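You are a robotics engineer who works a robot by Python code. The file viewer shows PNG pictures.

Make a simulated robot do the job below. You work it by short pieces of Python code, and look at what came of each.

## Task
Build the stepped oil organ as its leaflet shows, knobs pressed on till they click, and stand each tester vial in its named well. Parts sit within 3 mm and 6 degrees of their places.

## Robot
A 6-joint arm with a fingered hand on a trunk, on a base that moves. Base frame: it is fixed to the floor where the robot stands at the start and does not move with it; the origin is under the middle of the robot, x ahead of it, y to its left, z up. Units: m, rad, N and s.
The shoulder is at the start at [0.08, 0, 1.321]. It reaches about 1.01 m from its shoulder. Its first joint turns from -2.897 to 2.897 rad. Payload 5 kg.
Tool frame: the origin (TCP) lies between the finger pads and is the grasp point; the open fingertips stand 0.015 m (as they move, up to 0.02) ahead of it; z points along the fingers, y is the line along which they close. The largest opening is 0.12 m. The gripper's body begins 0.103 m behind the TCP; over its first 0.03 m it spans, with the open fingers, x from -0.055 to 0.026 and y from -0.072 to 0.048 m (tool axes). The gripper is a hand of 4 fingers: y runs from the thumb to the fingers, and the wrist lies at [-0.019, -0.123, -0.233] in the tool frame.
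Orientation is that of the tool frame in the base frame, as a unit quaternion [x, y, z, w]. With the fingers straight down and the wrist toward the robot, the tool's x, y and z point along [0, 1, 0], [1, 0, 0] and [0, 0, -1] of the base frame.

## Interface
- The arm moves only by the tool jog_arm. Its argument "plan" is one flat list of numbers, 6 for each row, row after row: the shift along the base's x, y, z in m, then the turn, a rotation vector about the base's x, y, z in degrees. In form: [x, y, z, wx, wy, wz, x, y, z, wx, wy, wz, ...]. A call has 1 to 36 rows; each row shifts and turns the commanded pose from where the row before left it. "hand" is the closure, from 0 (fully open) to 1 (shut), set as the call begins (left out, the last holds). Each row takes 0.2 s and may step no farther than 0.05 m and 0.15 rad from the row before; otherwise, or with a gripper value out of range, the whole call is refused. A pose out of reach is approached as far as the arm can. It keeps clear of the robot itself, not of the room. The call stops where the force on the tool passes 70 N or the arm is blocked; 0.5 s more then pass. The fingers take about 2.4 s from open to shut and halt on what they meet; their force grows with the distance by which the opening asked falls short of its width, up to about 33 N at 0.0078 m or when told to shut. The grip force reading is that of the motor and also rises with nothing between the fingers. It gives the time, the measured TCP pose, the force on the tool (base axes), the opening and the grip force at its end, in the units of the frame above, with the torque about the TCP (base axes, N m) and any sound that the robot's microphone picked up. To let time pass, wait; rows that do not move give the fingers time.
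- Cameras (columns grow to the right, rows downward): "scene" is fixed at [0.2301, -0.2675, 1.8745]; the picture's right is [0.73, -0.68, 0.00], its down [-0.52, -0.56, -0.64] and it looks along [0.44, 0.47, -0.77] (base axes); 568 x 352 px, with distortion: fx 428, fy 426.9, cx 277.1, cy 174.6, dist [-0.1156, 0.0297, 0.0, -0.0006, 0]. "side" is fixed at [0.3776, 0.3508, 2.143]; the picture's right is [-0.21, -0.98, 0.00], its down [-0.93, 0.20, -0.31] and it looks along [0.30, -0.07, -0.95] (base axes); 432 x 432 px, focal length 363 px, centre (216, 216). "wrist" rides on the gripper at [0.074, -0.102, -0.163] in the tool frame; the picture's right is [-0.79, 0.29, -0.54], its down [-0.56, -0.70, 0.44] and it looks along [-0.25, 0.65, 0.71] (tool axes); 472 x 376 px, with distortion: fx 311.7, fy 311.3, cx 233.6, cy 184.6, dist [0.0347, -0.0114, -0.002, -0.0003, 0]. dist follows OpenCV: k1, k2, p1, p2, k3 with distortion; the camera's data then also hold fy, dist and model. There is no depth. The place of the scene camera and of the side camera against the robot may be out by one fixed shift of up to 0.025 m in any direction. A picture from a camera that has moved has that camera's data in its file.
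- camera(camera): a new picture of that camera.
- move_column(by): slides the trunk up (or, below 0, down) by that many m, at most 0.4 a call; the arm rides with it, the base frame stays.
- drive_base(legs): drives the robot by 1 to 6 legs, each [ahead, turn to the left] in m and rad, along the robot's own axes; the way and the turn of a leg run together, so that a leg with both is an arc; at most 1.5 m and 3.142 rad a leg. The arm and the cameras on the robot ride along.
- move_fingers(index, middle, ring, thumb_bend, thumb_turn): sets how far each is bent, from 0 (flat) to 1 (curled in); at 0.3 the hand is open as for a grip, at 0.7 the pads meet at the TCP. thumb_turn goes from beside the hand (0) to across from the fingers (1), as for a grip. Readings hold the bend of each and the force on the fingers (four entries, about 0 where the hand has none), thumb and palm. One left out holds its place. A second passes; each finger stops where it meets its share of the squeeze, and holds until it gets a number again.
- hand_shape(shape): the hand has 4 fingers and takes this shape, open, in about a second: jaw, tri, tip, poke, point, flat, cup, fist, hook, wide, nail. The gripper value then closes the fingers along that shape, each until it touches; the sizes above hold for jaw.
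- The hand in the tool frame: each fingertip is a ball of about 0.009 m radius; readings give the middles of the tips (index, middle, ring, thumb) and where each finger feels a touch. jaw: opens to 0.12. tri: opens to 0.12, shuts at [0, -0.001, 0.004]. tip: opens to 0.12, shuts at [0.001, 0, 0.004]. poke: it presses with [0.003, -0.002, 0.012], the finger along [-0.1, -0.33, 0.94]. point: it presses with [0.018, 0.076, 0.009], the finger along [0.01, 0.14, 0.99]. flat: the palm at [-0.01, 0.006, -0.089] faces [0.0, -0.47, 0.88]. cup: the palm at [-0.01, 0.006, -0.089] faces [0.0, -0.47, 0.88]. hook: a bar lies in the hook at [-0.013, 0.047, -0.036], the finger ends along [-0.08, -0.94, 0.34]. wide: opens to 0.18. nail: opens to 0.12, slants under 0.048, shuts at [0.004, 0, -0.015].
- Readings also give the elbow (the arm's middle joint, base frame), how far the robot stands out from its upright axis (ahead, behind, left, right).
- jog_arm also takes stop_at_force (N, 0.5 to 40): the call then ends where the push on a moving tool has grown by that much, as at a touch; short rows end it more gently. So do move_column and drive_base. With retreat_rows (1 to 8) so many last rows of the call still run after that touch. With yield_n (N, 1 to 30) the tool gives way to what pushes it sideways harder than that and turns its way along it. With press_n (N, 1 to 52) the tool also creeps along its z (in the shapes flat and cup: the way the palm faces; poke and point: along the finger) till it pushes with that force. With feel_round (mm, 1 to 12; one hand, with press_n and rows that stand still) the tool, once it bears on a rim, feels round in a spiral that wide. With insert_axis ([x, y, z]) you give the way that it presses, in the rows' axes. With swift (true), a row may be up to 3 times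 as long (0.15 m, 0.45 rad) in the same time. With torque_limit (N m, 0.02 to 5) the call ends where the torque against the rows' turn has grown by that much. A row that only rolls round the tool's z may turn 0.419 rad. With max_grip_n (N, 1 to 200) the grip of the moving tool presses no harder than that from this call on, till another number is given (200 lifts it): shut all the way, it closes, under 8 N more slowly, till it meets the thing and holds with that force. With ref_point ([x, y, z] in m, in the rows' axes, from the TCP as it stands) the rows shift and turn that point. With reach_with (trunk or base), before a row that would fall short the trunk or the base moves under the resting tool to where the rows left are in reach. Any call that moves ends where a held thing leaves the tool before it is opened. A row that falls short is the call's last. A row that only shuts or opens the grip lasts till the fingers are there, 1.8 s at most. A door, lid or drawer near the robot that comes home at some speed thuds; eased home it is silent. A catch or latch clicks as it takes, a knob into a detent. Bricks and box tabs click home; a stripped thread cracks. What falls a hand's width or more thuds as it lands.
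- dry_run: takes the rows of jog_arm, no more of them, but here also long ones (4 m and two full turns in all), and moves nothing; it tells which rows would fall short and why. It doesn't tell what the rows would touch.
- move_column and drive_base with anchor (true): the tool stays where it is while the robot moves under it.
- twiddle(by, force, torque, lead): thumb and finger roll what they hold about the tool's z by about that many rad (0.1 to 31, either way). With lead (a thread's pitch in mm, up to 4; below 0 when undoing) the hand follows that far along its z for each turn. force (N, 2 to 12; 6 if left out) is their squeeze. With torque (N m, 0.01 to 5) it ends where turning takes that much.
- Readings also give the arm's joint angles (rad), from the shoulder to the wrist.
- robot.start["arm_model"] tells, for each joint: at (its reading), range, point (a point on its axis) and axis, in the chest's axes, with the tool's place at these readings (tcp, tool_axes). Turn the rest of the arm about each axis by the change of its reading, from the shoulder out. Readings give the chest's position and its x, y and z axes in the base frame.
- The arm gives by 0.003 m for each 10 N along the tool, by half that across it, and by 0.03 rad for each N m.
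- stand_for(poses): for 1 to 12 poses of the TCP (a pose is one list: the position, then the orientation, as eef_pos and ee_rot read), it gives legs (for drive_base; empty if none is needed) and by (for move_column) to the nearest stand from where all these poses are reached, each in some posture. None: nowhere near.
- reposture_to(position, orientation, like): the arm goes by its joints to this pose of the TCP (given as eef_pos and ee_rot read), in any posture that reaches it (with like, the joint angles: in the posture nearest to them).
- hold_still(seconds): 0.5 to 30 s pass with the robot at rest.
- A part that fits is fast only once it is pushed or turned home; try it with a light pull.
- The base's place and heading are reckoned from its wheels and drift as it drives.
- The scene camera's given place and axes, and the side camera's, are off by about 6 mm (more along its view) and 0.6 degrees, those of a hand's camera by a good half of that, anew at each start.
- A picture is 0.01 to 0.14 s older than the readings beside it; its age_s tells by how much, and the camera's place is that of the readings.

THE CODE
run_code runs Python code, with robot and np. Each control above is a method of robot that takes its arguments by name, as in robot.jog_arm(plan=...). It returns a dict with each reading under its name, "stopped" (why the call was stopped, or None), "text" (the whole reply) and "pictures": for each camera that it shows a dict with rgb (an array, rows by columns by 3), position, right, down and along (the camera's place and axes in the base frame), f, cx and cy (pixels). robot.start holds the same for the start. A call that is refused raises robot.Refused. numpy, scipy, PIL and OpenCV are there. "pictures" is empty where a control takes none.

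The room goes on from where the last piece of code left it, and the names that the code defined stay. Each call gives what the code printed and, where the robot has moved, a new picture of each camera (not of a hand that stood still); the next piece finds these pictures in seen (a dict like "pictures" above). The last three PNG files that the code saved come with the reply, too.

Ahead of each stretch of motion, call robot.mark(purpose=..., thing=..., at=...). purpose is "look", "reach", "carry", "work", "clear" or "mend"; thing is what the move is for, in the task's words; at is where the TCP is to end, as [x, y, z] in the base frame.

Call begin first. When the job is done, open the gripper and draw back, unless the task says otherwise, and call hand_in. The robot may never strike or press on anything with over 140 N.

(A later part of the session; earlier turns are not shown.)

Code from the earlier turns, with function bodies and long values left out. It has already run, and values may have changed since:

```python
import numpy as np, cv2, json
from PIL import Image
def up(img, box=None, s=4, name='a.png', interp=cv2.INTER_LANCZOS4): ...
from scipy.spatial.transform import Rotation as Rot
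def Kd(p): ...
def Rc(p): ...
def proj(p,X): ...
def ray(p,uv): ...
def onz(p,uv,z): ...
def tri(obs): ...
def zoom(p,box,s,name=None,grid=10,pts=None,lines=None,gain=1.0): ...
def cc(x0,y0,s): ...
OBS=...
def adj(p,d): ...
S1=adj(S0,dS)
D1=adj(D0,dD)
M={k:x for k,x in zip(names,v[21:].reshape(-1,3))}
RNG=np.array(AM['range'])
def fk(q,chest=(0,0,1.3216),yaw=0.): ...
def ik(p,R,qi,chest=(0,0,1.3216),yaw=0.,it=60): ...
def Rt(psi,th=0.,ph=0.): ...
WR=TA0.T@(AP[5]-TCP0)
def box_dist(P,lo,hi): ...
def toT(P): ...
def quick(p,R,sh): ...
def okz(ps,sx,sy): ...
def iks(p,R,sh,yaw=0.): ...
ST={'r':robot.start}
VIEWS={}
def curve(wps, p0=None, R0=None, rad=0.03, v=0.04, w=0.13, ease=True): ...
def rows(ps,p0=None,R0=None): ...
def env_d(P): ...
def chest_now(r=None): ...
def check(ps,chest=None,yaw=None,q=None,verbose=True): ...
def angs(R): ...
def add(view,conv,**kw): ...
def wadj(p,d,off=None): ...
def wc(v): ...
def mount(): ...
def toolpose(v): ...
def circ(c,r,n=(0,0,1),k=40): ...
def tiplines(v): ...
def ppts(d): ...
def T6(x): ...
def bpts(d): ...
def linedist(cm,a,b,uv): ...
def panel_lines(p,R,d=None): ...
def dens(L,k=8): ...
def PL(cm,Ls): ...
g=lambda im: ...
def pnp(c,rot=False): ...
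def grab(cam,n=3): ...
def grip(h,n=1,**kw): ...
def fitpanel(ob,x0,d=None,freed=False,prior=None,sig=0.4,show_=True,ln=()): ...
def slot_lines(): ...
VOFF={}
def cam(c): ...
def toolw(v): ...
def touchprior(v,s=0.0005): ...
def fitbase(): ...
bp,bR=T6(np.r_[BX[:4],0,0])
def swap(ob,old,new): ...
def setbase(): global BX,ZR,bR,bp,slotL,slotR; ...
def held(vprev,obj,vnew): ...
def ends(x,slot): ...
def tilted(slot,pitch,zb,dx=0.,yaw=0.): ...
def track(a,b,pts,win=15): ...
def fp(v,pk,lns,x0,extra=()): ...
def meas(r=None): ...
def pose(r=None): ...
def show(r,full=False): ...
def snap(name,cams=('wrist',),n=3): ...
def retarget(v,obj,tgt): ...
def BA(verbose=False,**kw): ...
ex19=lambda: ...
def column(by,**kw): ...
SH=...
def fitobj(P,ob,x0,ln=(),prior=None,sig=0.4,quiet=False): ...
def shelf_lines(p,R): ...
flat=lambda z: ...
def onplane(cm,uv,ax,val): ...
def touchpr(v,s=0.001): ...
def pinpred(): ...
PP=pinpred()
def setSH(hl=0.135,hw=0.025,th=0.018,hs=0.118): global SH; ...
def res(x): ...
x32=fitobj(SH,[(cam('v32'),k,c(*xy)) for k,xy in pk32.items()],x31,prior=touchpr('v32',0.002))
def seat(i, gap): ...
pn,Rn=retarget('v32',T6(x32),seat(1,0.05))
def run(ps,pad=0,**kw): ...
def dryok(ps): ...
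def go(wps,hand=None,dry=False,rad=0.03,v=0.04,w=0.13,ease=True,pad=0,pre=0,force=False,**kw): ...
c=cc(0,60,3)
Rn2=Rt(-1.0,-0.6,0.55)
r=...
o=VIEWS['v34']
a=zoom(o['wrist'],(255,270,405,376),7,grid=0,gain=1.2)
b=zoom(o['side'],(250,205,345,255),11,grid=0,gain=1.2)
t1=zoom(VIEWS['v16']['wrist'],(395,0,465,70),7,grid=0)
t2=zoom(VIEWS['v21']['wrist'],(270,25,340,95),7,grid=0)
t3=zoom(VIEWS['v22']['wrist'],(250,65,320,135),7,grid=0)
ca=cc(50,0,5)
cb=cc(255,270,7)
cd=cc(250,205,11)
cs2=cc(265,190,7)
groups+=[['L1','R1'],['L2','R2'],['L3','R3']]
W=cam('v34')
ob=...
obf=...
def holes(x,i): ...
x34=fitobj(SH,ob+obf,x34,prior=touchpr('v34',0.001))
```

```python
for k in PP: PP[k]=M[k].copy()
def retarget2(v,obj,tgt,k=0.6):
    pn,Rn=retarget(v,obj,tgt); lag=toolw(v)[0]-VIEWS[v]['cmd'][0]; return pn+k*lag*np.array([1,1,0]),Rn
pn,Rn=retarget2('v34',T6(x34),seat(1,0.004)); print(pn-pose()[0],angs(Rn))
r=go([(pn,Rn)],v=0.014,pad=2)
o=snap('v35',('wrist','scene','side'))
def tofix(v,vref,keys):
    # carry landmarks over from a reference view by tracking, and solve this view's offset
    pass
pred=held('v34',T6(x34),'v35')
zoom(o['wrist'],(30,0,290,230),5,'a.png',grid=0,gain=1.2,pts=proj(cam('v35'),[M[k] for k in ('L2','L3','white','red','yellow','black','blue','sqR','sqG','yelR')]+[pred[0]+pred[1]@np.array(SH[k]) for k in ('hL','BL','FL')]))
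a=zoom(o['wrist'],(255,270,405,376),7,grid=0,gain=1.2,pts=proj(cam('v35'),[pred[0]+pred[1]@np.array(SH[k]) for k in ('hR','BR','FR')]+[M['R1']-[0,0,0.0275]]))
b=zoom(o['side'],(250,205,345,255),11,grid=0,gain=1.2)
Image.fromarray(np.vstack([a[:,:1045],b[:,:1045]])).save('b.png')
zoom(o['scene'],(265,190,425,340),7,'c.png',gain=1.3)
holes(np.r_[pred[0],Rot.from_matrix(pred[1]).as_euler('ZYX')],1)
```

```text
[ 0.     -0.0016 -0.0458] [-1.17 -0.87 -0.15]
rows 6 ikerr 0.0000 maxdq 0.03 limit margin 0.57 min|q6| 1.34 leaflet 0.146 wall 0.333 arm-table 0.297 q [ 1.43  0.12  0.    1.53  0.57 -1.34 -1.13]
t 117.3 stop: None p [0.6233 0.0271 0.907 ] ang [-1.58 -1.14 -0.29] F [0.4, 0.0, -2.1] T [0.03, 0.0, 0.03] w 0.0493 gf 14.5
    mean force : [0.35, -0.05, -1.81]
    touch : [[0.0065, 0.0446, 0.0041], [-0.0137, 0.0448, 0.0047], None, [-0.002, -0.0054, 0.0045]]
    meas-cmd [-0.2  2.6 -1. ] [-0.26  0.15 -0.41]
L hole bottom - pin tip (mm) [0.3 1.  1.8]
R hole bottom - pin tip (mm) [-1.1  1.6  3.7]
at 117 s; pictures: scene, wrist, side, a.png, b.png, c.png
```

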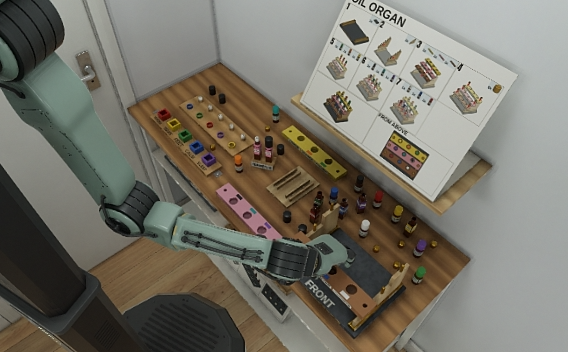

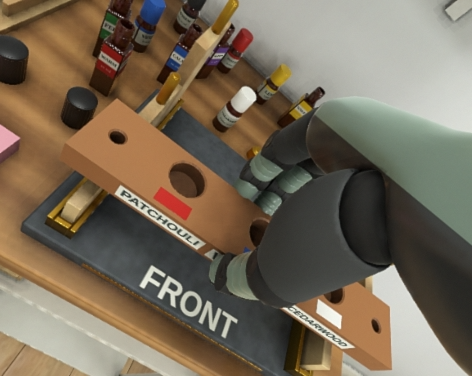

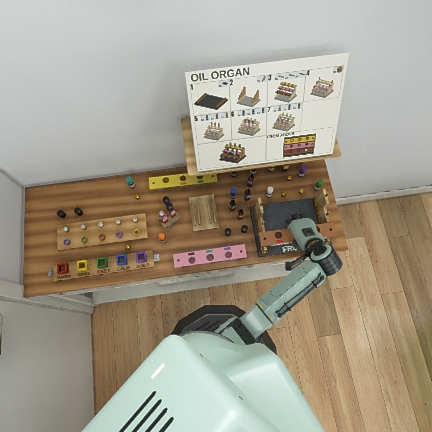

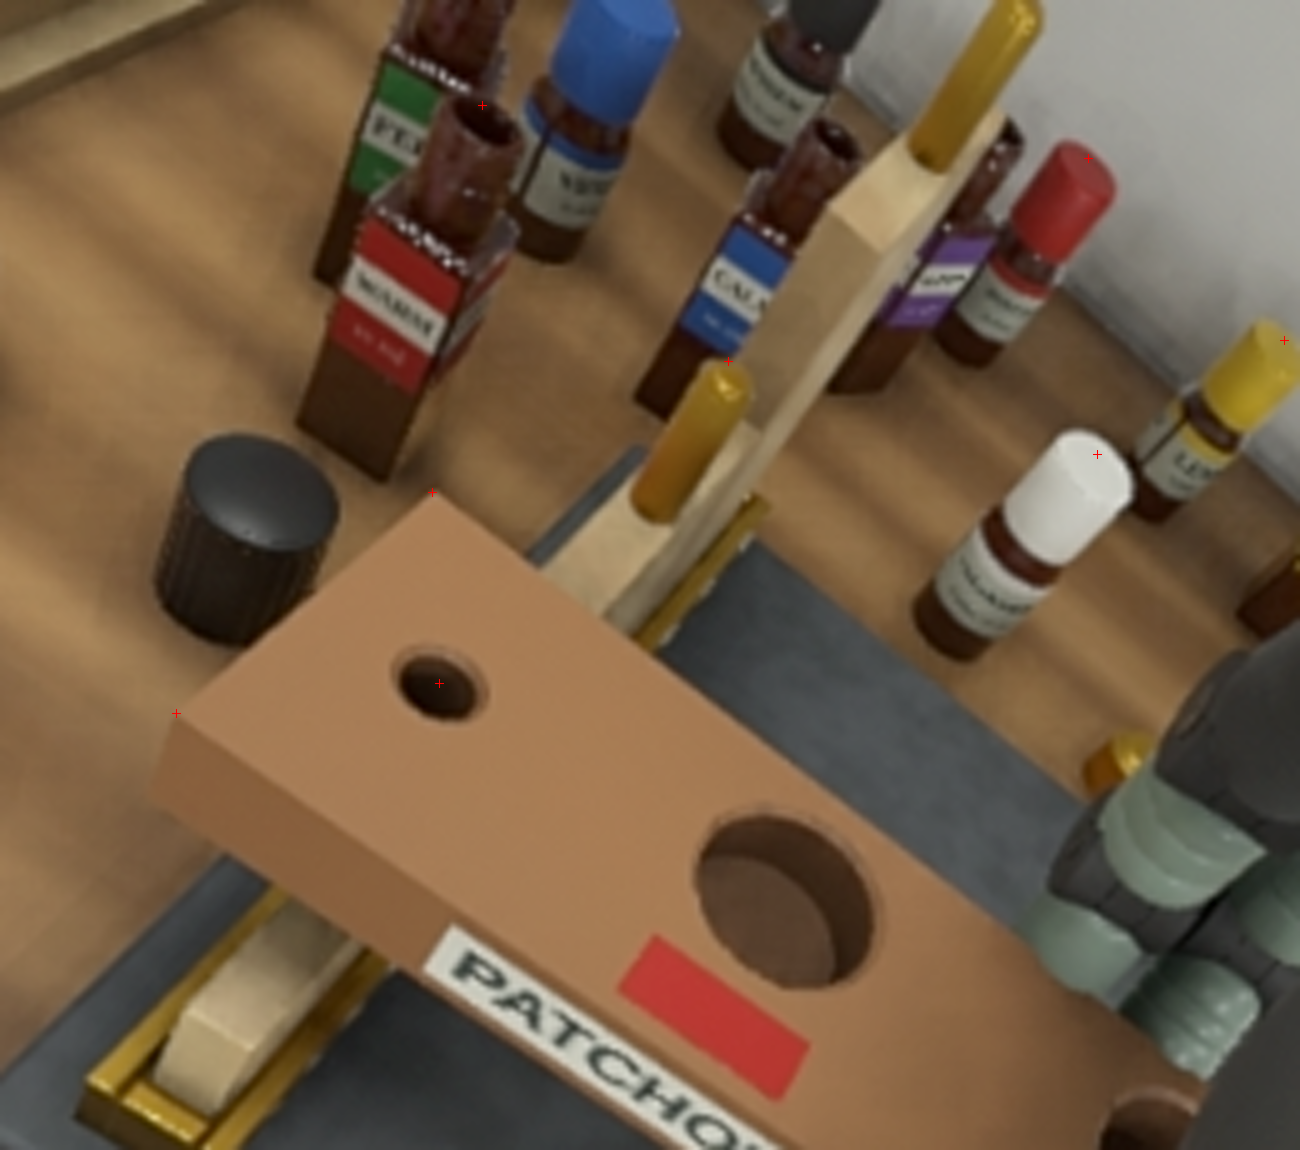

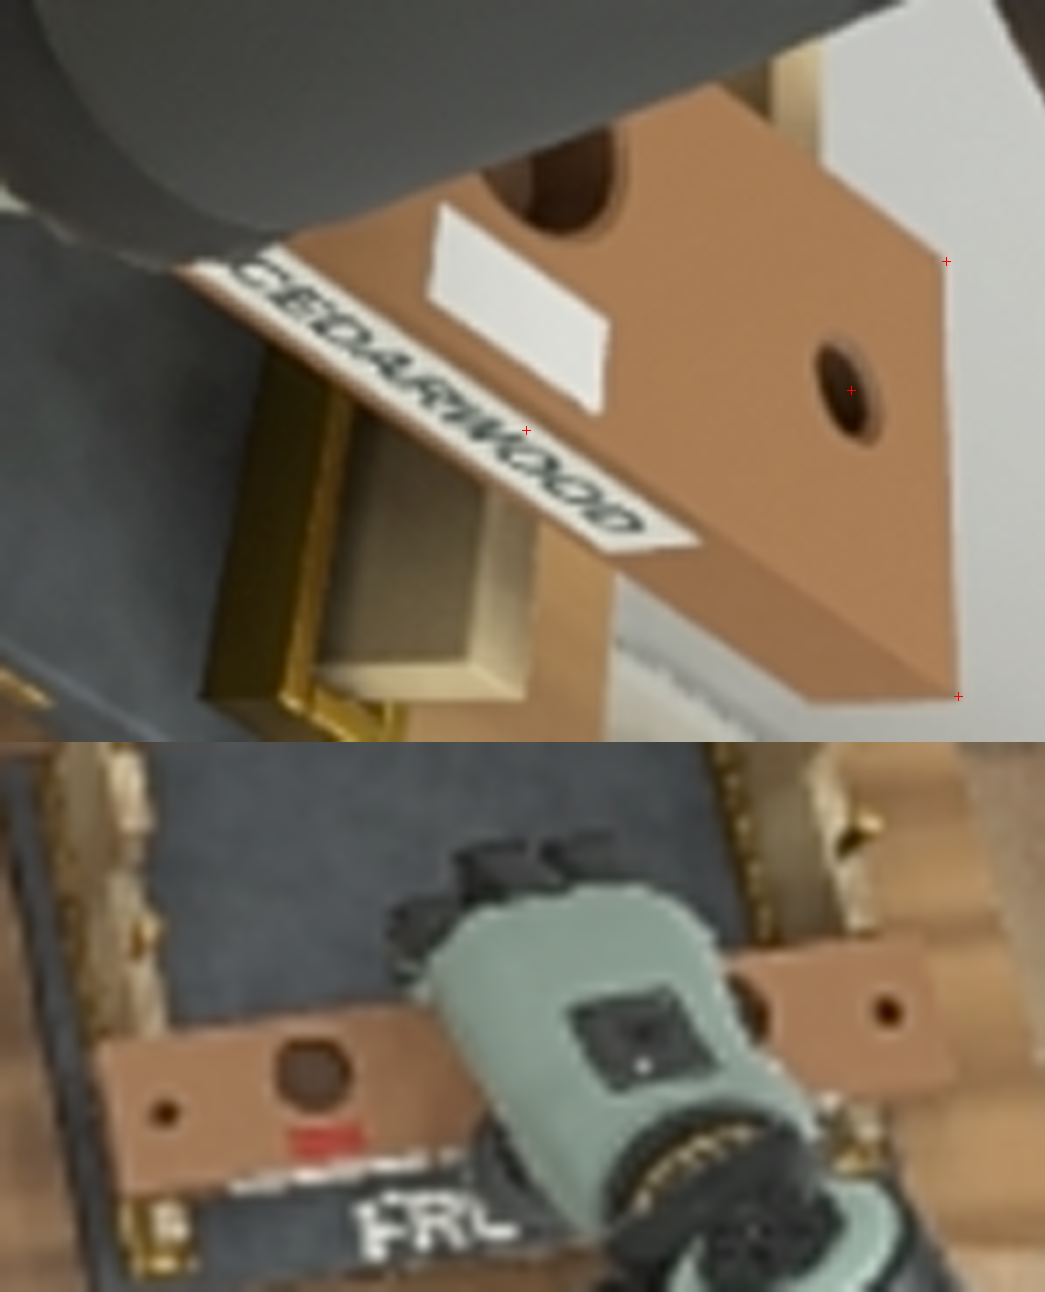

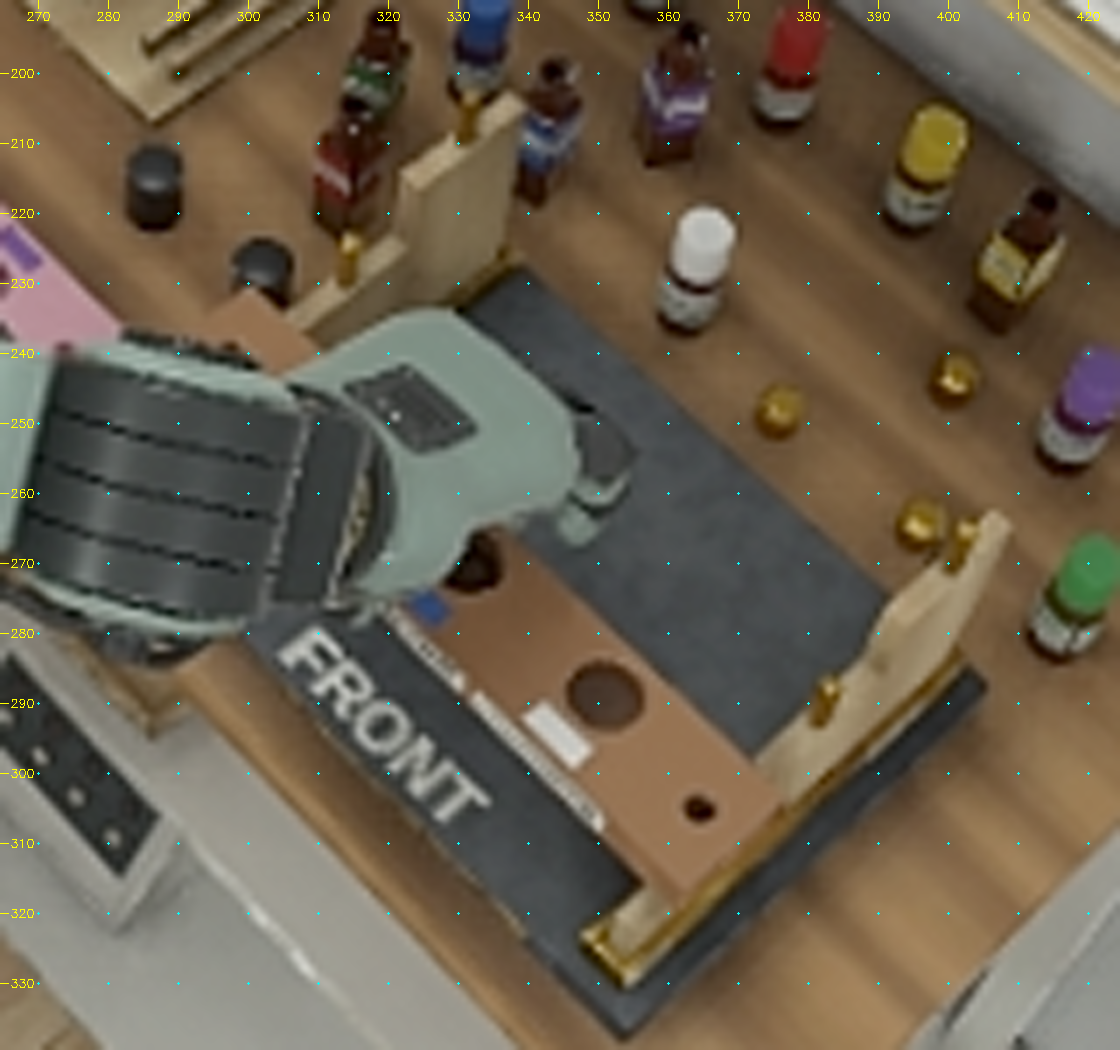

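```python
import time
names=['L2','sqR','white','red','L3','cap3']
w34=VIEWS['v34']['wrist']; w35=VIEWS['v35']['wrist']
zoom(w35,(30,0,290,160),5,'a.png',pts=proj(cam('v35'),[M[k] for k in names]),gain=1.2)
zoom(w34,(30,0,290,160),5,'b.png',pts=proj(cam('v34'),[M[k] for k in names if 'v34' in OBS[k]]),gain=1.2)
zoom(w35,(0,0,472,376),2.5,'c.png',grid=0)
print(VOFF['v34'],VOFF['v35'])
```

```text
[-0.0001 -0.     -0.0004 -0.0005  0.0005  0.0003] [-0.0001 -0.     -0.0004 -0.0005  0.0005  0.0003]
at 117 s; pictures: a.png, b.png, c.png
```

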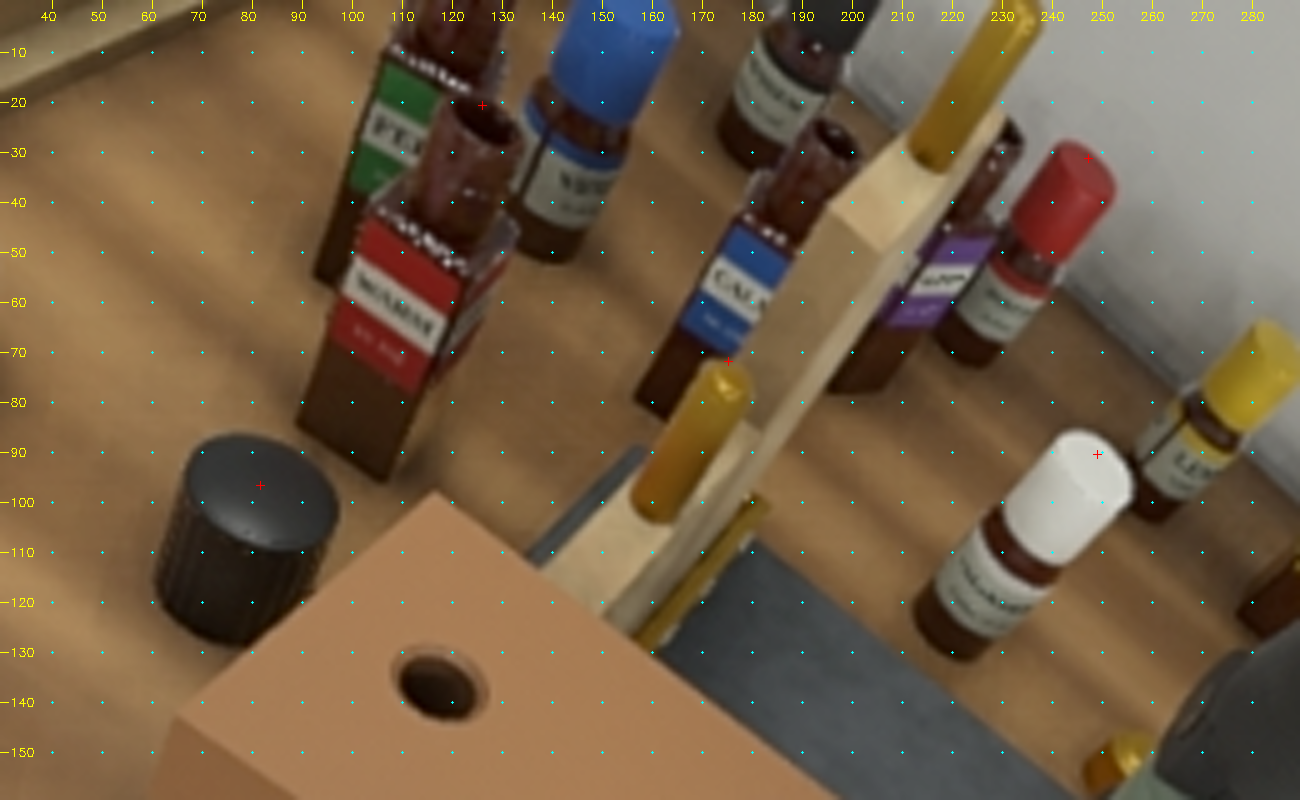

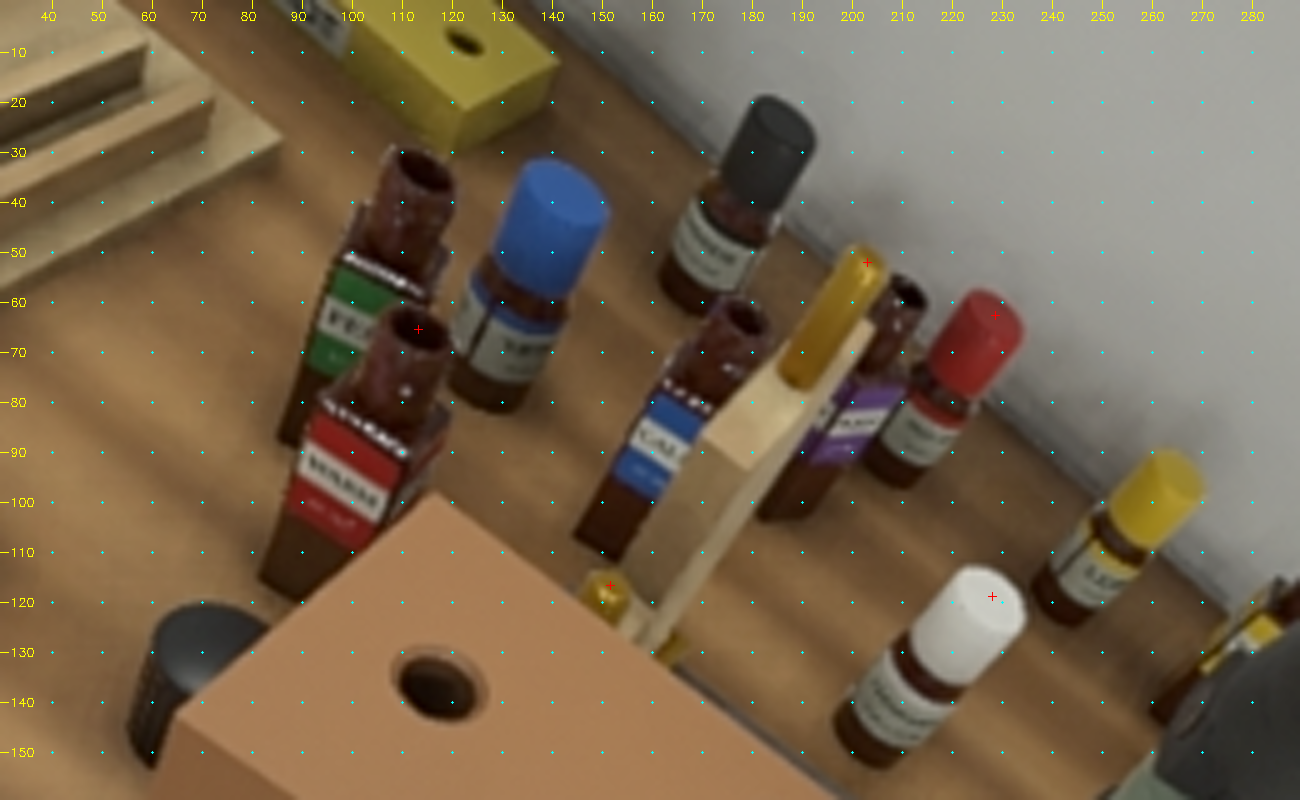

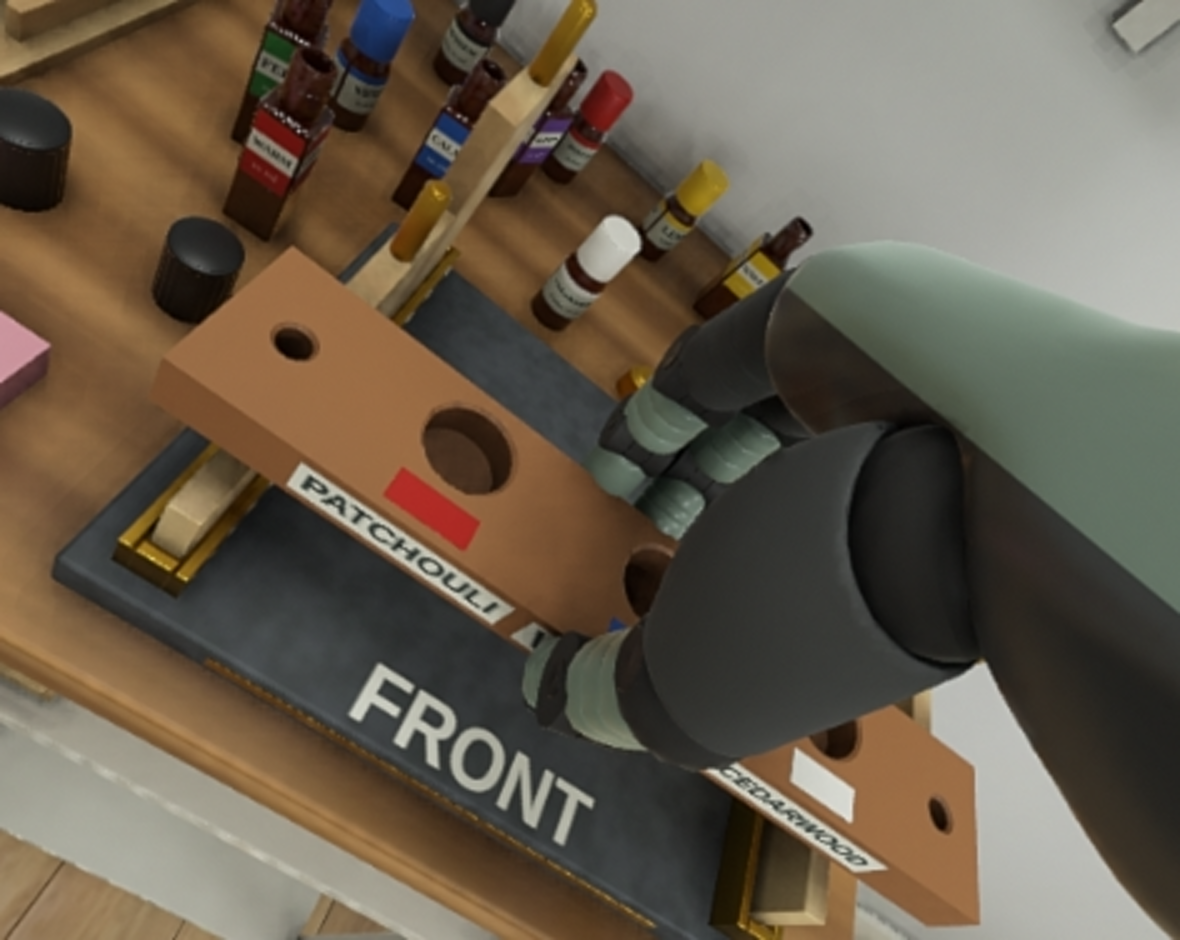

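```python
c=cc(30,0,5)
add('v35',c,L2=(728,378),sqR=(484,121),white=(1095,467),red=(1086,170),L3=(1019,12),yellow=(1272,347))
BA()
for v in ('v35',):
    print(VOFF[v])
zoom(VIEWS['v35']['wrist'],(0,160,200,300),6,'a.png',pts=proj(cam('v35'),[M[k] for k in ('bFL','sLF','pinkBR')]),gain=1.3)
zoom(VIEWS['v34']['wrist'],(0,160,200,300),6,'b.png',pts=proj(cam('v34'),[M[k] for k in ('bFL','sLF','pinkBR')]),gain=1.3)
o35=held('v34',T6(x34),'v35')
x35=np.r_[o35[0],Rot.from_matrix(o35[1]).as_euler('ZYX')]; print(x35); holes(x35,1)
```

```text
cost 136.7 hand-eye [-0.0006  0.0012  0.0005 -0.0072 -0.0021  0.0002] sd [0.0005 0.0007 0.0013 0.0009 0.0009 0.0009] drift [-0.0003  0.0022 -0.0003] intr [-0. -0. -0.]
D 60 rms 0.25  [('pR3', [0.0, -1.0])]
S 67 rms 0.20  []
v0 12 rms 0.23 [-0.  -0.2  0.1  0.   0.  -0.1] []
v1 11 rms 0.23 [ 0.   0.2  0.7  0.1 -0.3  0. ] []
v15 3 rms 0.26 [-0.4 -0.3  0.1 -0.   0.1  0. ] []
v16 15 rms 0.26 [ 0.4 -0.5 -0.3  0.5 -0.4 -0.4] []
v19 13 rms 0.17 [ 0.2 -0.6 -0.5  0.   0.   0. ] []
v2 12 rms 0.21 [ 0.2  0.5  0.4 -0.1 -0.2  0.3] []
v21 4 rms 0.15 [ 0.4 -0.5 -0.2  0.  -0.1 -0.2] []
v22 12 rms 0.19 [-0.3 -0.1 -1.5  0.1  0.1 -0.1] []
v23 6 rms 0.04 [-0.2 -0.  -0.1 -0.1  0.1 -0.2] []
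v25 2 rms 0.06 [-0.2 -0.2 -0.1 -0.1  0.1  0.1] []
v3 23 rms 0.16 [-0.  -0.2  0.5 -0.6  0.  -0.2] []
v33 7 rms 0.09 [ 0.3  0.7  0.7  0.2 -0.4  0. ] []
v34 15 rms 0.23 [-0.  -0.3 -0.6 -0.4  0.6  0.2] []
v35 6 rms 0.49 [-0.2  0.8  1.8 -0.1 -0.4  0.1] [('yellow', [1.5, 0.4])]
v4 14 rms 0.25 [-0.8  1.1  0.4 -0.3 -0.1  0.5] []
v6 6 rms 0.39 [ 0.8  0.  -0.6  0.   0.  -0.3] [('green', [-1.0, 0.4])]
v7 4 rms 0.26 [-0.1 -0.  -0.5  0.1  0.3  0. ] []
[-0.0002  0.0008  0.0018 -0.0001 -0.0004  0.0001]
[ 0.6413  0.008   0.9093 -0.0627  0.0039 -0.0071]
L hole bottom - pin tip (mm) [0.1 2.4 4.4]
R hole bottom - pin tip (mm) [-1.3  2.9  6.2]
at 117 s; pictures: a.png, b.png
```

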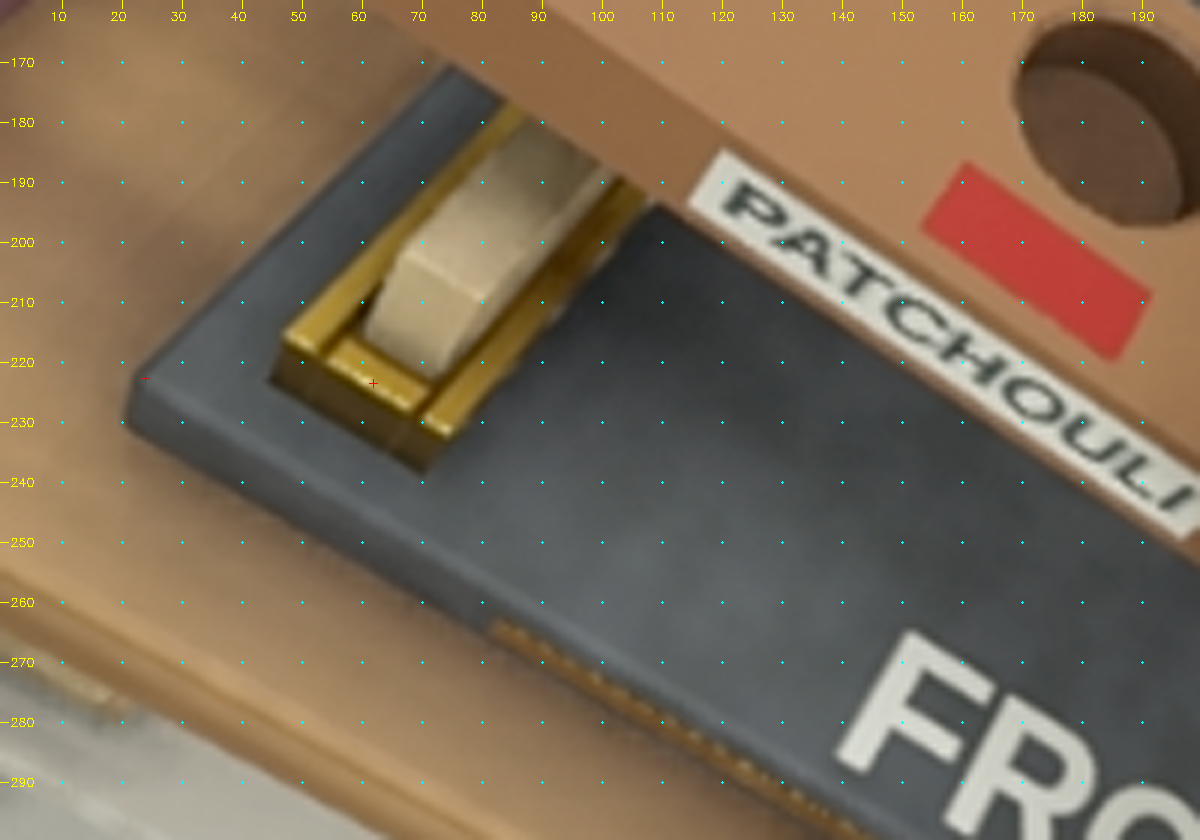

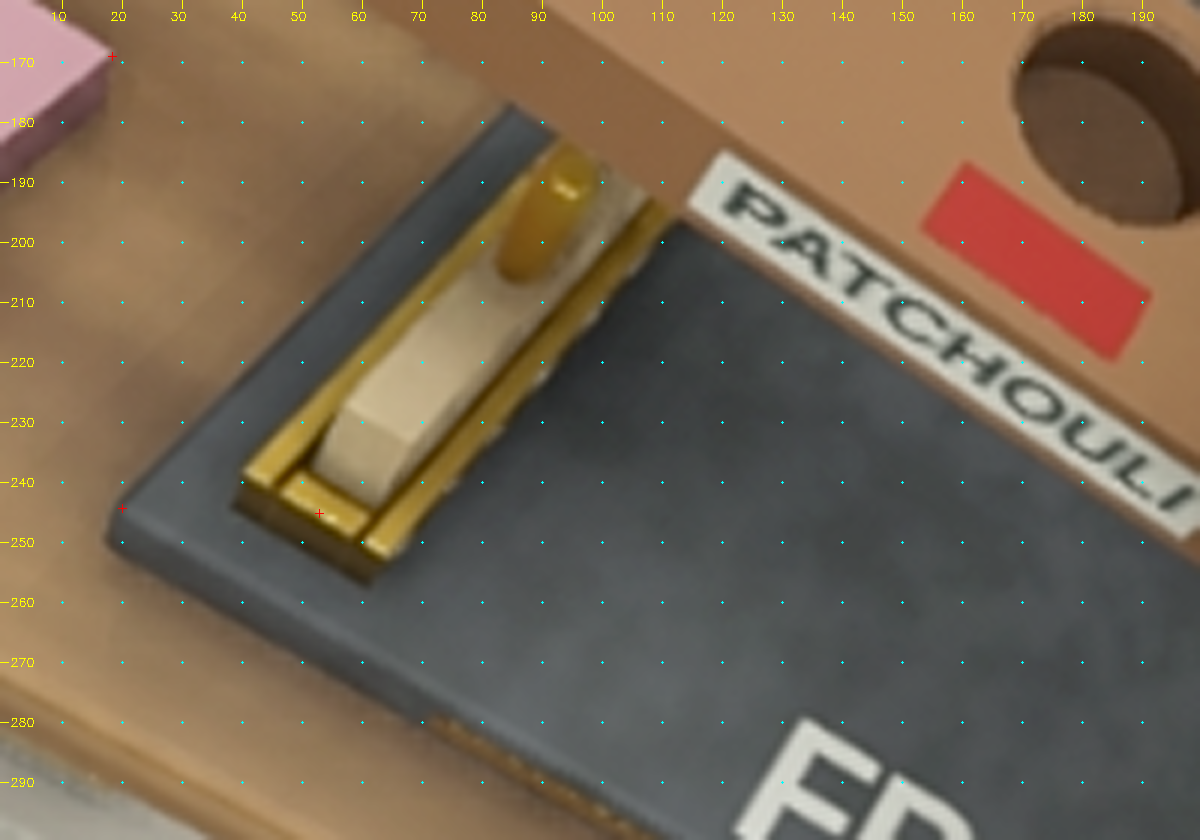

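```python
OBS['yellow'].pop('v35')
cD=cc(250,205,11); cS=cc(265,190,7)
obF=[(D1,'hL',cD(164,371)),(D1,'hR',cD(888,270)),(D1,'w1',cD(314,333)),(S1,'hR',cS(700,808)),(S1,'w3',cS(605,695)),(S1,'BL',cS(250,288))]
p,R=T6(x35)
for cm,k,uv in obF: print(k,np.round(proj(cm,p+R@np.array(SH[k]))[0]-uv,2))
xx=fitobj(SH,obF,x35,prior=lambda x:np.r_[(x[2]-x35[2])/0.002,(x[4]-x35[4])/0.01,(x[5]-x35[5])/0.005]); holes(xx,1)
print(M['L1'],PP['L1'],M['R1'],PP['R1'])
print(pose()[0],angs(pose()[1]),meas()[0],toolw('v35')[0])
```

```text
hL [0.19 0.23]
hR [0.17 0.21]
w1 [0.23 0.09]
hR [-0.48  0.19]
w3 [-0.41 -0.08]
BL [-0.43 -0.49]
p [0.6425 0.0076 0.9075] ypr [-3.47  0.27 -0.48] sd mm [0.7 0.5 1.6] [0.29 0.57 0.28] res [ 0.1  0.1  0.  -0.1  0.2 -0.1 -0.1  0.1 -0.  -0.1 -0.1 -0.3 -0.3  0.  -0.1]
L hole bottom - pin tip (mm) [1.2 2.1 2.5]
R hole bottom - pin tip (mm) [0.2 2.6 4.6]
[0.6483 0.1232 0.887 ] [0.6482 0.1234 0.8872] [ 0.6349 -0.1129  0.8869] [ 0.6349 -0.1127  0.887 ]
[0.6235 0.0245 0.9081] [-1.17 -0.87 -0.15] [0.6233 0.0271 0.907 ] [0.6232 0.0279 0.9089]
at 117 s; pictures: none, as the robot has not moved
```

```python
p,R=pose()
Q=Rot.from_rotvec(np.radians([0.45,0,0.3])).as_matrix()
p1=p+bR@np.array([-0.0001,-0.0024,0])+[0,0,-0.001]
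R1=Q@R
robot.mark(purpose='carry',thing='brown shelf',at=[float(x) for x in p1+[0,0,-0.032]])
ps=[(p1,R1),(p1+[0,0,-0.002],R1)]+[(p1+[0,0,-0.002-0.004*i],R1) for i in range(1,9)]
r=run(ps,stop_at_force=5)
print(r['finger forces'],r['finger bend'] if 'finger bend' in r else [k for k in r])
snap('v36',('wrist','scene','side'))
zoom(VIEWS['v36']['wrist'],(0,0,472,376),2.5,'c.png',grid=0)
```

```text
t 120.0 stop: stopped in row 10: the force on the tool changed by as much as was asked; the commanded pose now lies on the row's line, as far along as the tool got p [0.6225 0.0236 0.8768] ang [-1.07 -0.81  0.22] F [0.6, 1.0, -1.8] T [0.03, 0.01, 0.02] w 0.0492 gf 14.9
    touch : [[0.0068, 0.0451, 0.0041], [-0.014, 0.0446, 0.0045], None, [-0.0024, -0.0045, 0.0038]]
    meas-cmd [0. 0. 0.] [0. 0. 0.]
[7.6, 7.5, 0.0, 0.0, 15.0, 0.1] ['stopped', 'text', 'time_s', 'eef_pos', 'ee_rot', 'ft_force', 'wrist_torque', 'gripper_width', 'gripper_force', 'shape', 'bend', 'finger forces', 'fingertips', 'touch', 'joint angles', 'elbow', "joints allow a turn about the tool's z of", 'trunk travel left (down, up)', 'robot x, y, heading', 'stands out', 'chest position', 'chest axes', 'stopped in row 10', 'pictures']
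at 120 s; pictures: scene, wrist, side, c.png
```

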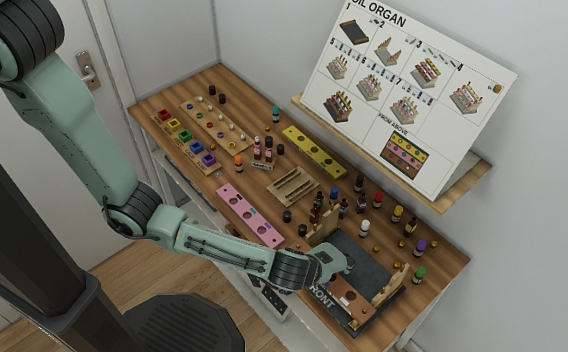

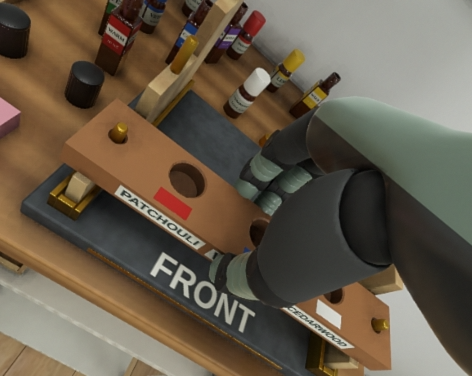

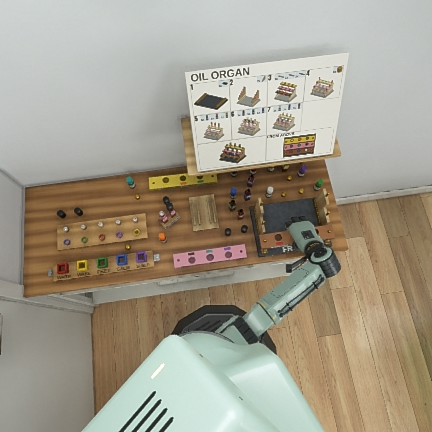

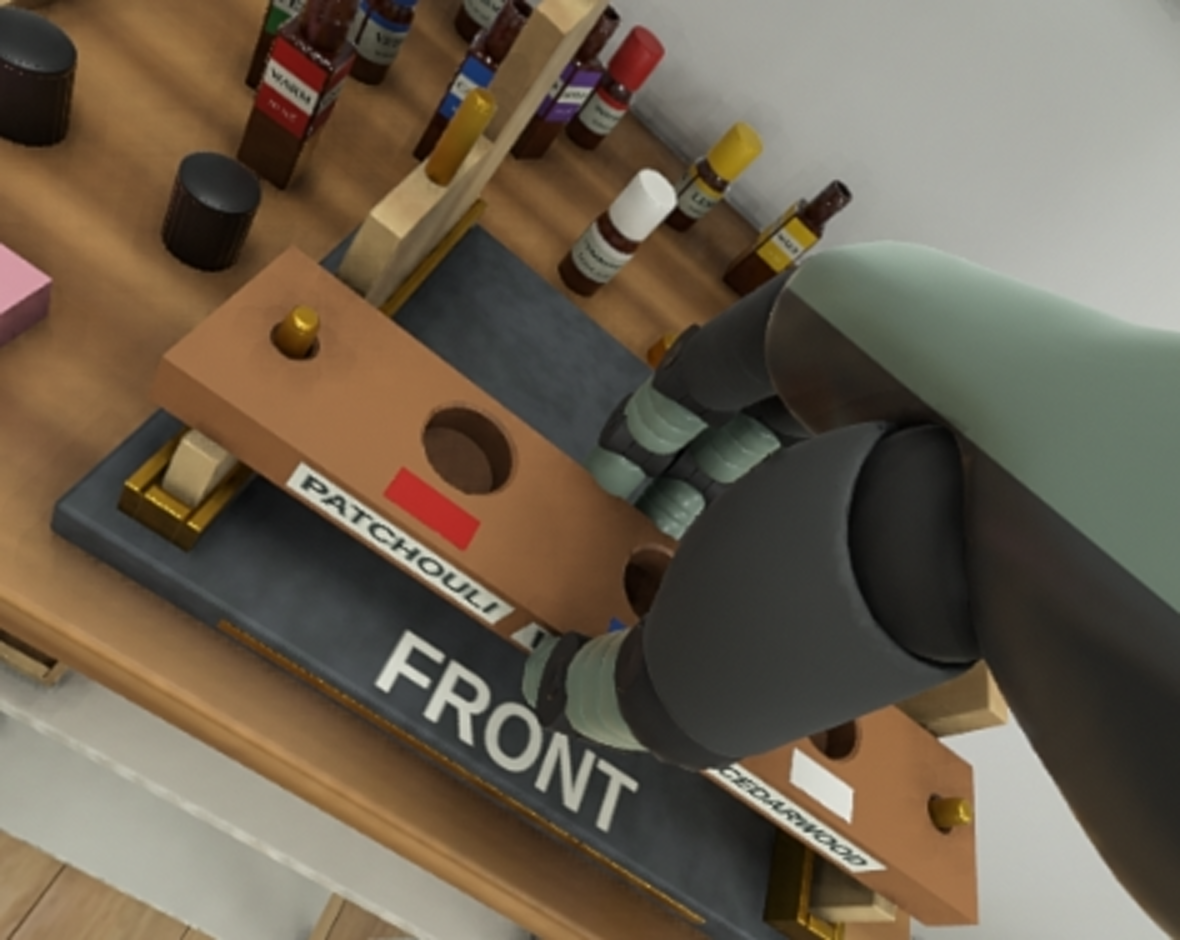

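```python
print(ST['r']['joint angles'],ST['r']['bend'],ST['r']['trunk travel left (down, up)'],ST['r']['chest position'],ST['r']['fingertips'],ST['r']['elbow'])
print(RNG)
cp=(M['pinkL']+M['pinkR'])/2; d=M['pinkL']-M['pinkR']; yp=np.degrees(np.arctan2(d[1],d[0]))-90; print(cp,yp)
chest,yaw=chest_now(); sh=chest+Rot.from_rotvec([0,0,yaw]).apply([0.08,0,0]); print(sh,yaw)
for off in (-0.015,0,0.02):
  for th in (0,-5,-10):
    for ph in (0,-5,5):
        R=Rt(180+yp,th,ph); p=cp-R[:,1]*off; p[2]=0.815
        qs=iks(p,R,sh,yaw)
        print(off,th,ph,[np.round(q,2).tolist() for q in qs], np.round(env_d(p+R@WR)[0],3))
```

```text
[1.438, 0.126, 0.0, 1.429, 0.592, -1.264, -1.194] [0.42, 0.42, 0.33, 0.72, 1.0] [-0.832, 0.008] [0.2307, 0.368, 1.5537] [[0.0068, 0.051, 0.0039], [-0.0135, 0.051, 0.0044], [-0.0357, 0.0648, 0.0003], [-0.0017, -0.0116, 0.0042]] [0.3485, 0.3133, 1.1545]
[[-2.8623  2.8623]
 [-1.1519  2.1642]
 [ 0.      0.    ]
 [ 0.0349  2.5656]
 [-2.8623  2.8623]
 [-2.0071  2.0071]
 [-3.002   3.002 ]]
[0.6482 0.3248 0.8167] -3.3899007380934165
[0.3064 0.3939 1.5537] 0.330256816041764
-0.015 0 0 [] 0.099
-0.015 0 -5 [] 0.111
-0.015 0 5 [] 0.094
-0.015 -5 0 [] 0.099
-0.015 -5 -5 [[0.51, 0.17, 0.0, 1.21, 0.01, -1.95, 3.0]] 0.111
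-0.015 -5 5 [] 0.094
-0.015 -10 0 [[0.54, 0.25, 0.0, 1.07, 0.05, -1.99, 2.93]] 0.1
-0.015 -10 -5 [[0.55, 0.18, 0.0, 1.19, 0.06, -1.96, 2.93]] 0.111
-0.015 -10 5 [[0.53, 0.33, 0.0, 0.92, 0.04, -2.0, 2.93]] 0.094
0 0 0 [] 0.088
0 0 -5 [] 0.098
0 0 5 [] 0.086
0 -5 0 [] 0.088
0 -5 -5 [] 0.098
0 -5 5 [] 0.085
0 -10 0 [[0.54, 0.3, 0.0, 1.0, 0.05, -1.96, 2.94]] 0.089
0 -10 -5 [[0.55, 0.23, 0.0, 1.14, 0.07, -1.94, 2.94]] 0.099
0 -10 5 [[0.53, 0.38, 0.0, 0.83, 0.04, -1.97, 2.94]] 0.086
0.02 0 0 [] 0.076
0.02 0 -5 [] 0.082
0.02 0 5 [] 0.079
0.02 -5 0 [] 0.075
0.02 -5 -5 [] 0.082
0.02 -5 5 [] 0.078
0.02 -10 0 [[0.53, 0.36, 0.0, 0.9, 0.06, -1.93, 2.94]] 0.076
0.02 -10 -5 [[0.54, 0.28, 0.0, 1.05, 0.07, -1.91, 2.94]] 0.083
0.02 -10 5 [[0.52, 0.46, 0.0, 0.7, 0.04, -1.91, 2.94]] 0.079
at 120 s; pictures: none, as the robot has not moved
```

```python
def RP(psi,th=0,ph=0): return Rt(psi,th,ph)
p0,R0=pose()
def pinkpose(off,th,ph,dz=0):
    R=Rt(180+yp,th,ph); p=cp-Rt(180+yp)[:,1]*off; p[2]=0.8165+dz; return p,R
for off,th,ph in [(0.01,-8,-2),(0.01,-10,-2),(0.02,-8,0),(0.0,-9,-3)]:
    pg,Rg=pinkpose(off,th,ph)
    wps=[(p0+[0,0,0.05],R0,0.03),(np.array([0.64,0.12,0.96]),Rt(-60,-3,0),0.08),(np.array([0.65,0.25,0.93]),Rt(-130,-8,-5),0.08),(pg+[0,0,0.045],Rt(180+yp,th-2,ph-6),0.02),(pg,Rg)]
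    print(off,th,ph); ps=go(wps,dry=True)
    log,q=check(ps,verbose=False); print(np.round(log[-12:],3))
```

```text
0.01 -8 -2
rows 29 ikerr 0.0572 maxdq 0.22 limit margin 0.00 min|q6| 1.15 leaflet 0.016 wall 0.209 arm-table 0.199 q [ 0.52  0.29  0.    1.03  0.04 -1.95  2.97]
would fall short: row 19, 20, 21, 22, 23, 24, 25, 26, 27 (row 19: joint 5 at its end (1 is at the shoulder); short by 0.009 m and 0.087 rad; another posture of the arm reaches the last pose; with reach_with the robot looks for a place from which the rows are in reach)
fingertips at the last pose, as now bent (base frame): [[0.607, 0.322, 0.811], [0.609, 0.343, 0.812], [0.596, 0.365, 0.82], [0.671, 0.326, 0.814]]
dry ok False
[[0.    0.134 0.02  1.988 0.022 0.227 0.299]
 [0.018 0.139 0.    2.007 0.017 0.221 0.296]
 [0.037 0.145 0.    2.007 0.016 0.218 0.292]
 [0.05  0.15  0.    2.007 0.019 0.218 0.29 ]
 [0.056 0.152 0.    2.007 0.027 0.221 0.287]
 [0.057 0.152 0.    2.007 0.029 0.227 0.283]
 [0.054 0.15  0.    2.007 0.025 0.231 0.277]
 [0.046 0.146 0.    2.007 0.023 0.231 0.271]
 [0.035 0.142 0.    2.007 0.025 0.232 0.263]
 [0.017 0.116 0.    2.007 0.026 0.231 0.247]
 [0.    0.169 0.02  1.987 0.024 0.217 0.216]
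 [0.    0.111 0.034 1.945 0.028 0.209 0.199]]
0.01 -10 -2
rows 29 ikerr 0.0588 maxdq 0.22 limit margin 0.00 min|q6| 1.15 leaflet 0.016 wall 0.209 arm-table 0.198 q [ 0.54  0.3   0.    1.02  0.06 -1.95  2.94]
would fall short: row 19, 20, 21, 22, 23, 24, 25, 26, 27 (row 19: joint 5 at its end (1 is at the shoulder); short by 0.009 m and 0.087 rad; another posture of the arm reaches the last pose; with reach_with the robot looks for a place from which the rows are in reach)
fingertips at the last pose, as now bent (base frame): [[0.607, 0.323, 0.81], [0.609, 0.343, 0.812], [0.596, 0.365, 0.82], [0.671, 0.326, 0.813]]
dry ok False
[[0.    0.135 0.019 1.989 0.022 0.227 0.299]
 [0.018 0.139 0.    2.007 0.017 0.221 0.296]
 [0.038 0.143 0.    2.007 0.016 0.218 0.292]
 [0.051 0.147 0.    2.007 0.019 0.218 0.29 ]
 [0.058 0.149 0.    2.007 0.027 0.221 0.287]
 [0.059 0.149 0.    2.007 0.028 0.227 0.283]
 [0.055 0.147 0.    2.007 0.024 0.23  0.277]
 [0.048 0.143 0.    2.007 0.022 0.23  0.271]
 [0.036 0.138 0.    2.007 0.025 0.232 0.263]
 [0.018 0.112 0.    2.007 0.026 0.231 0.246]
 [0.    0.169 0.018 1.989 0.024 0.217 0.216]
 [0.    0.111 0.06  1.947 0.029 0.209 0.198]]
0.02 -8 0
rows 29 ikerr 0.0589 maxdq 0.22 limit margin 0.00 min|q6| 1.15 leaflet 0.009 wall 0.191 arm-table 0.195 q [ 0.52  0.36  0.    0.92  0.04 -1.93  2.97]
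would fall short: row 19, 20, 21, 22, 23, 24, 25, 26, 27 (row 19: joint 5 at its end (1 is at the shoulder); short by 0.008 m and 0.07 rad; another posture of the arm reaches the last pose; with reach_with the robot looks for a place from which the rows are in reach)
fingertips at the last pose, as now bent (base frame): [[0.617, 0.321, 0.812], [0.618, 0.342, 0.814], [0.605, 0.364, 0.822], [0.68, 0.325, 0.813]]
dry ok False
[[0.    0.134 0.022 1.985 0.023 0.227 0.299]
 [0.017 0.139 0.    2.007 0.017 0.221 0.296]
 [0.037 0.145 0.    2.007 0.015 0.217 0.292]
 [0.051 0.15  0.    2.007 0.017 0.215 0.289]
 [0.057 0.153 0.    2.007 0.023 0.216 0.286]
 [0.059 0.154 0.    2.007 0.021 0.22  0.283]
 [0.056 0.151 0.    2.007 0.014 0.22  0.277]
 [0.048 0.148 0.    2.007 0.011 0.217 0.271]
 [0.037 0.143 0.    2.007 0.011 0.216 0.26 ]
 [0.019 0.116 0.    2.007 0.009 0.212 0.244]
 [0.    0.185 0.025 1.982 0.011 0.199 0.212]
 [0.    0.125 0.032 1.933 0.02  0.191 0.195]]
0.0 -9 -3
rows 29 ikerr 0.0577 maxdq 0.22 limit margin 0.00 min|q6| 1.15 leaflet 0.017 wall 0.219 arm-table 0.201 q [ 0.54  0.25  0.    1.1   0.05 -1.96  2.95]
would fall short: row 19, 20, 21, 22, 23, 24, 25, 26, 27 (row 19: joint 5 at its end (1 is at the shoulder); short by 0.009 m and 0.087 rad; another posture of the arm reaches the last pose; with reach_with the robot looks for a place from which the rows are in reach)
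fingertips at the last pose, as now bent (base frame): [[0.598, 0.323, 0.809], [0.599, 0.344, 0.811], [0.586, 0.366, 0.819], [0.661, 0.327, 0.814]]
dry ok False
[[0.    0.135 0.018 1.989 0.022 0.227 0.299]
 [0.018 0.139 0.    2.007 0.017 0.222 0.296]
 [0.038 0.144 0.    2.007 0.017 0.219 0.293]
 [0.051 0.148 0.    2.007 0.021 0.221 0.29 ]
 [0.057 0.15  0.    2.007 0.03  0.225 0.287]
 [0.058 0.149 0.    2.007 0.035 0.233 0.283]
 [0.054 0.147 0.    2.007 0.032 0.239 0.277]
 [0.047 0.144 0.    2.007 0.032 0.241 0.271]
 [0.035 0.139 0.    2.007 0.036 0.244 0.264]
 [0.018 0.113 0.    2.007 0.04  0.245 0.248]
 [0.    0.16  0.014 1.994 0.035 0.231 0.218]
 [0.    0.104 0.05  1.956 0.038 0.224 0.201]]
at 120 s; pictures: scene, wrist, side
```

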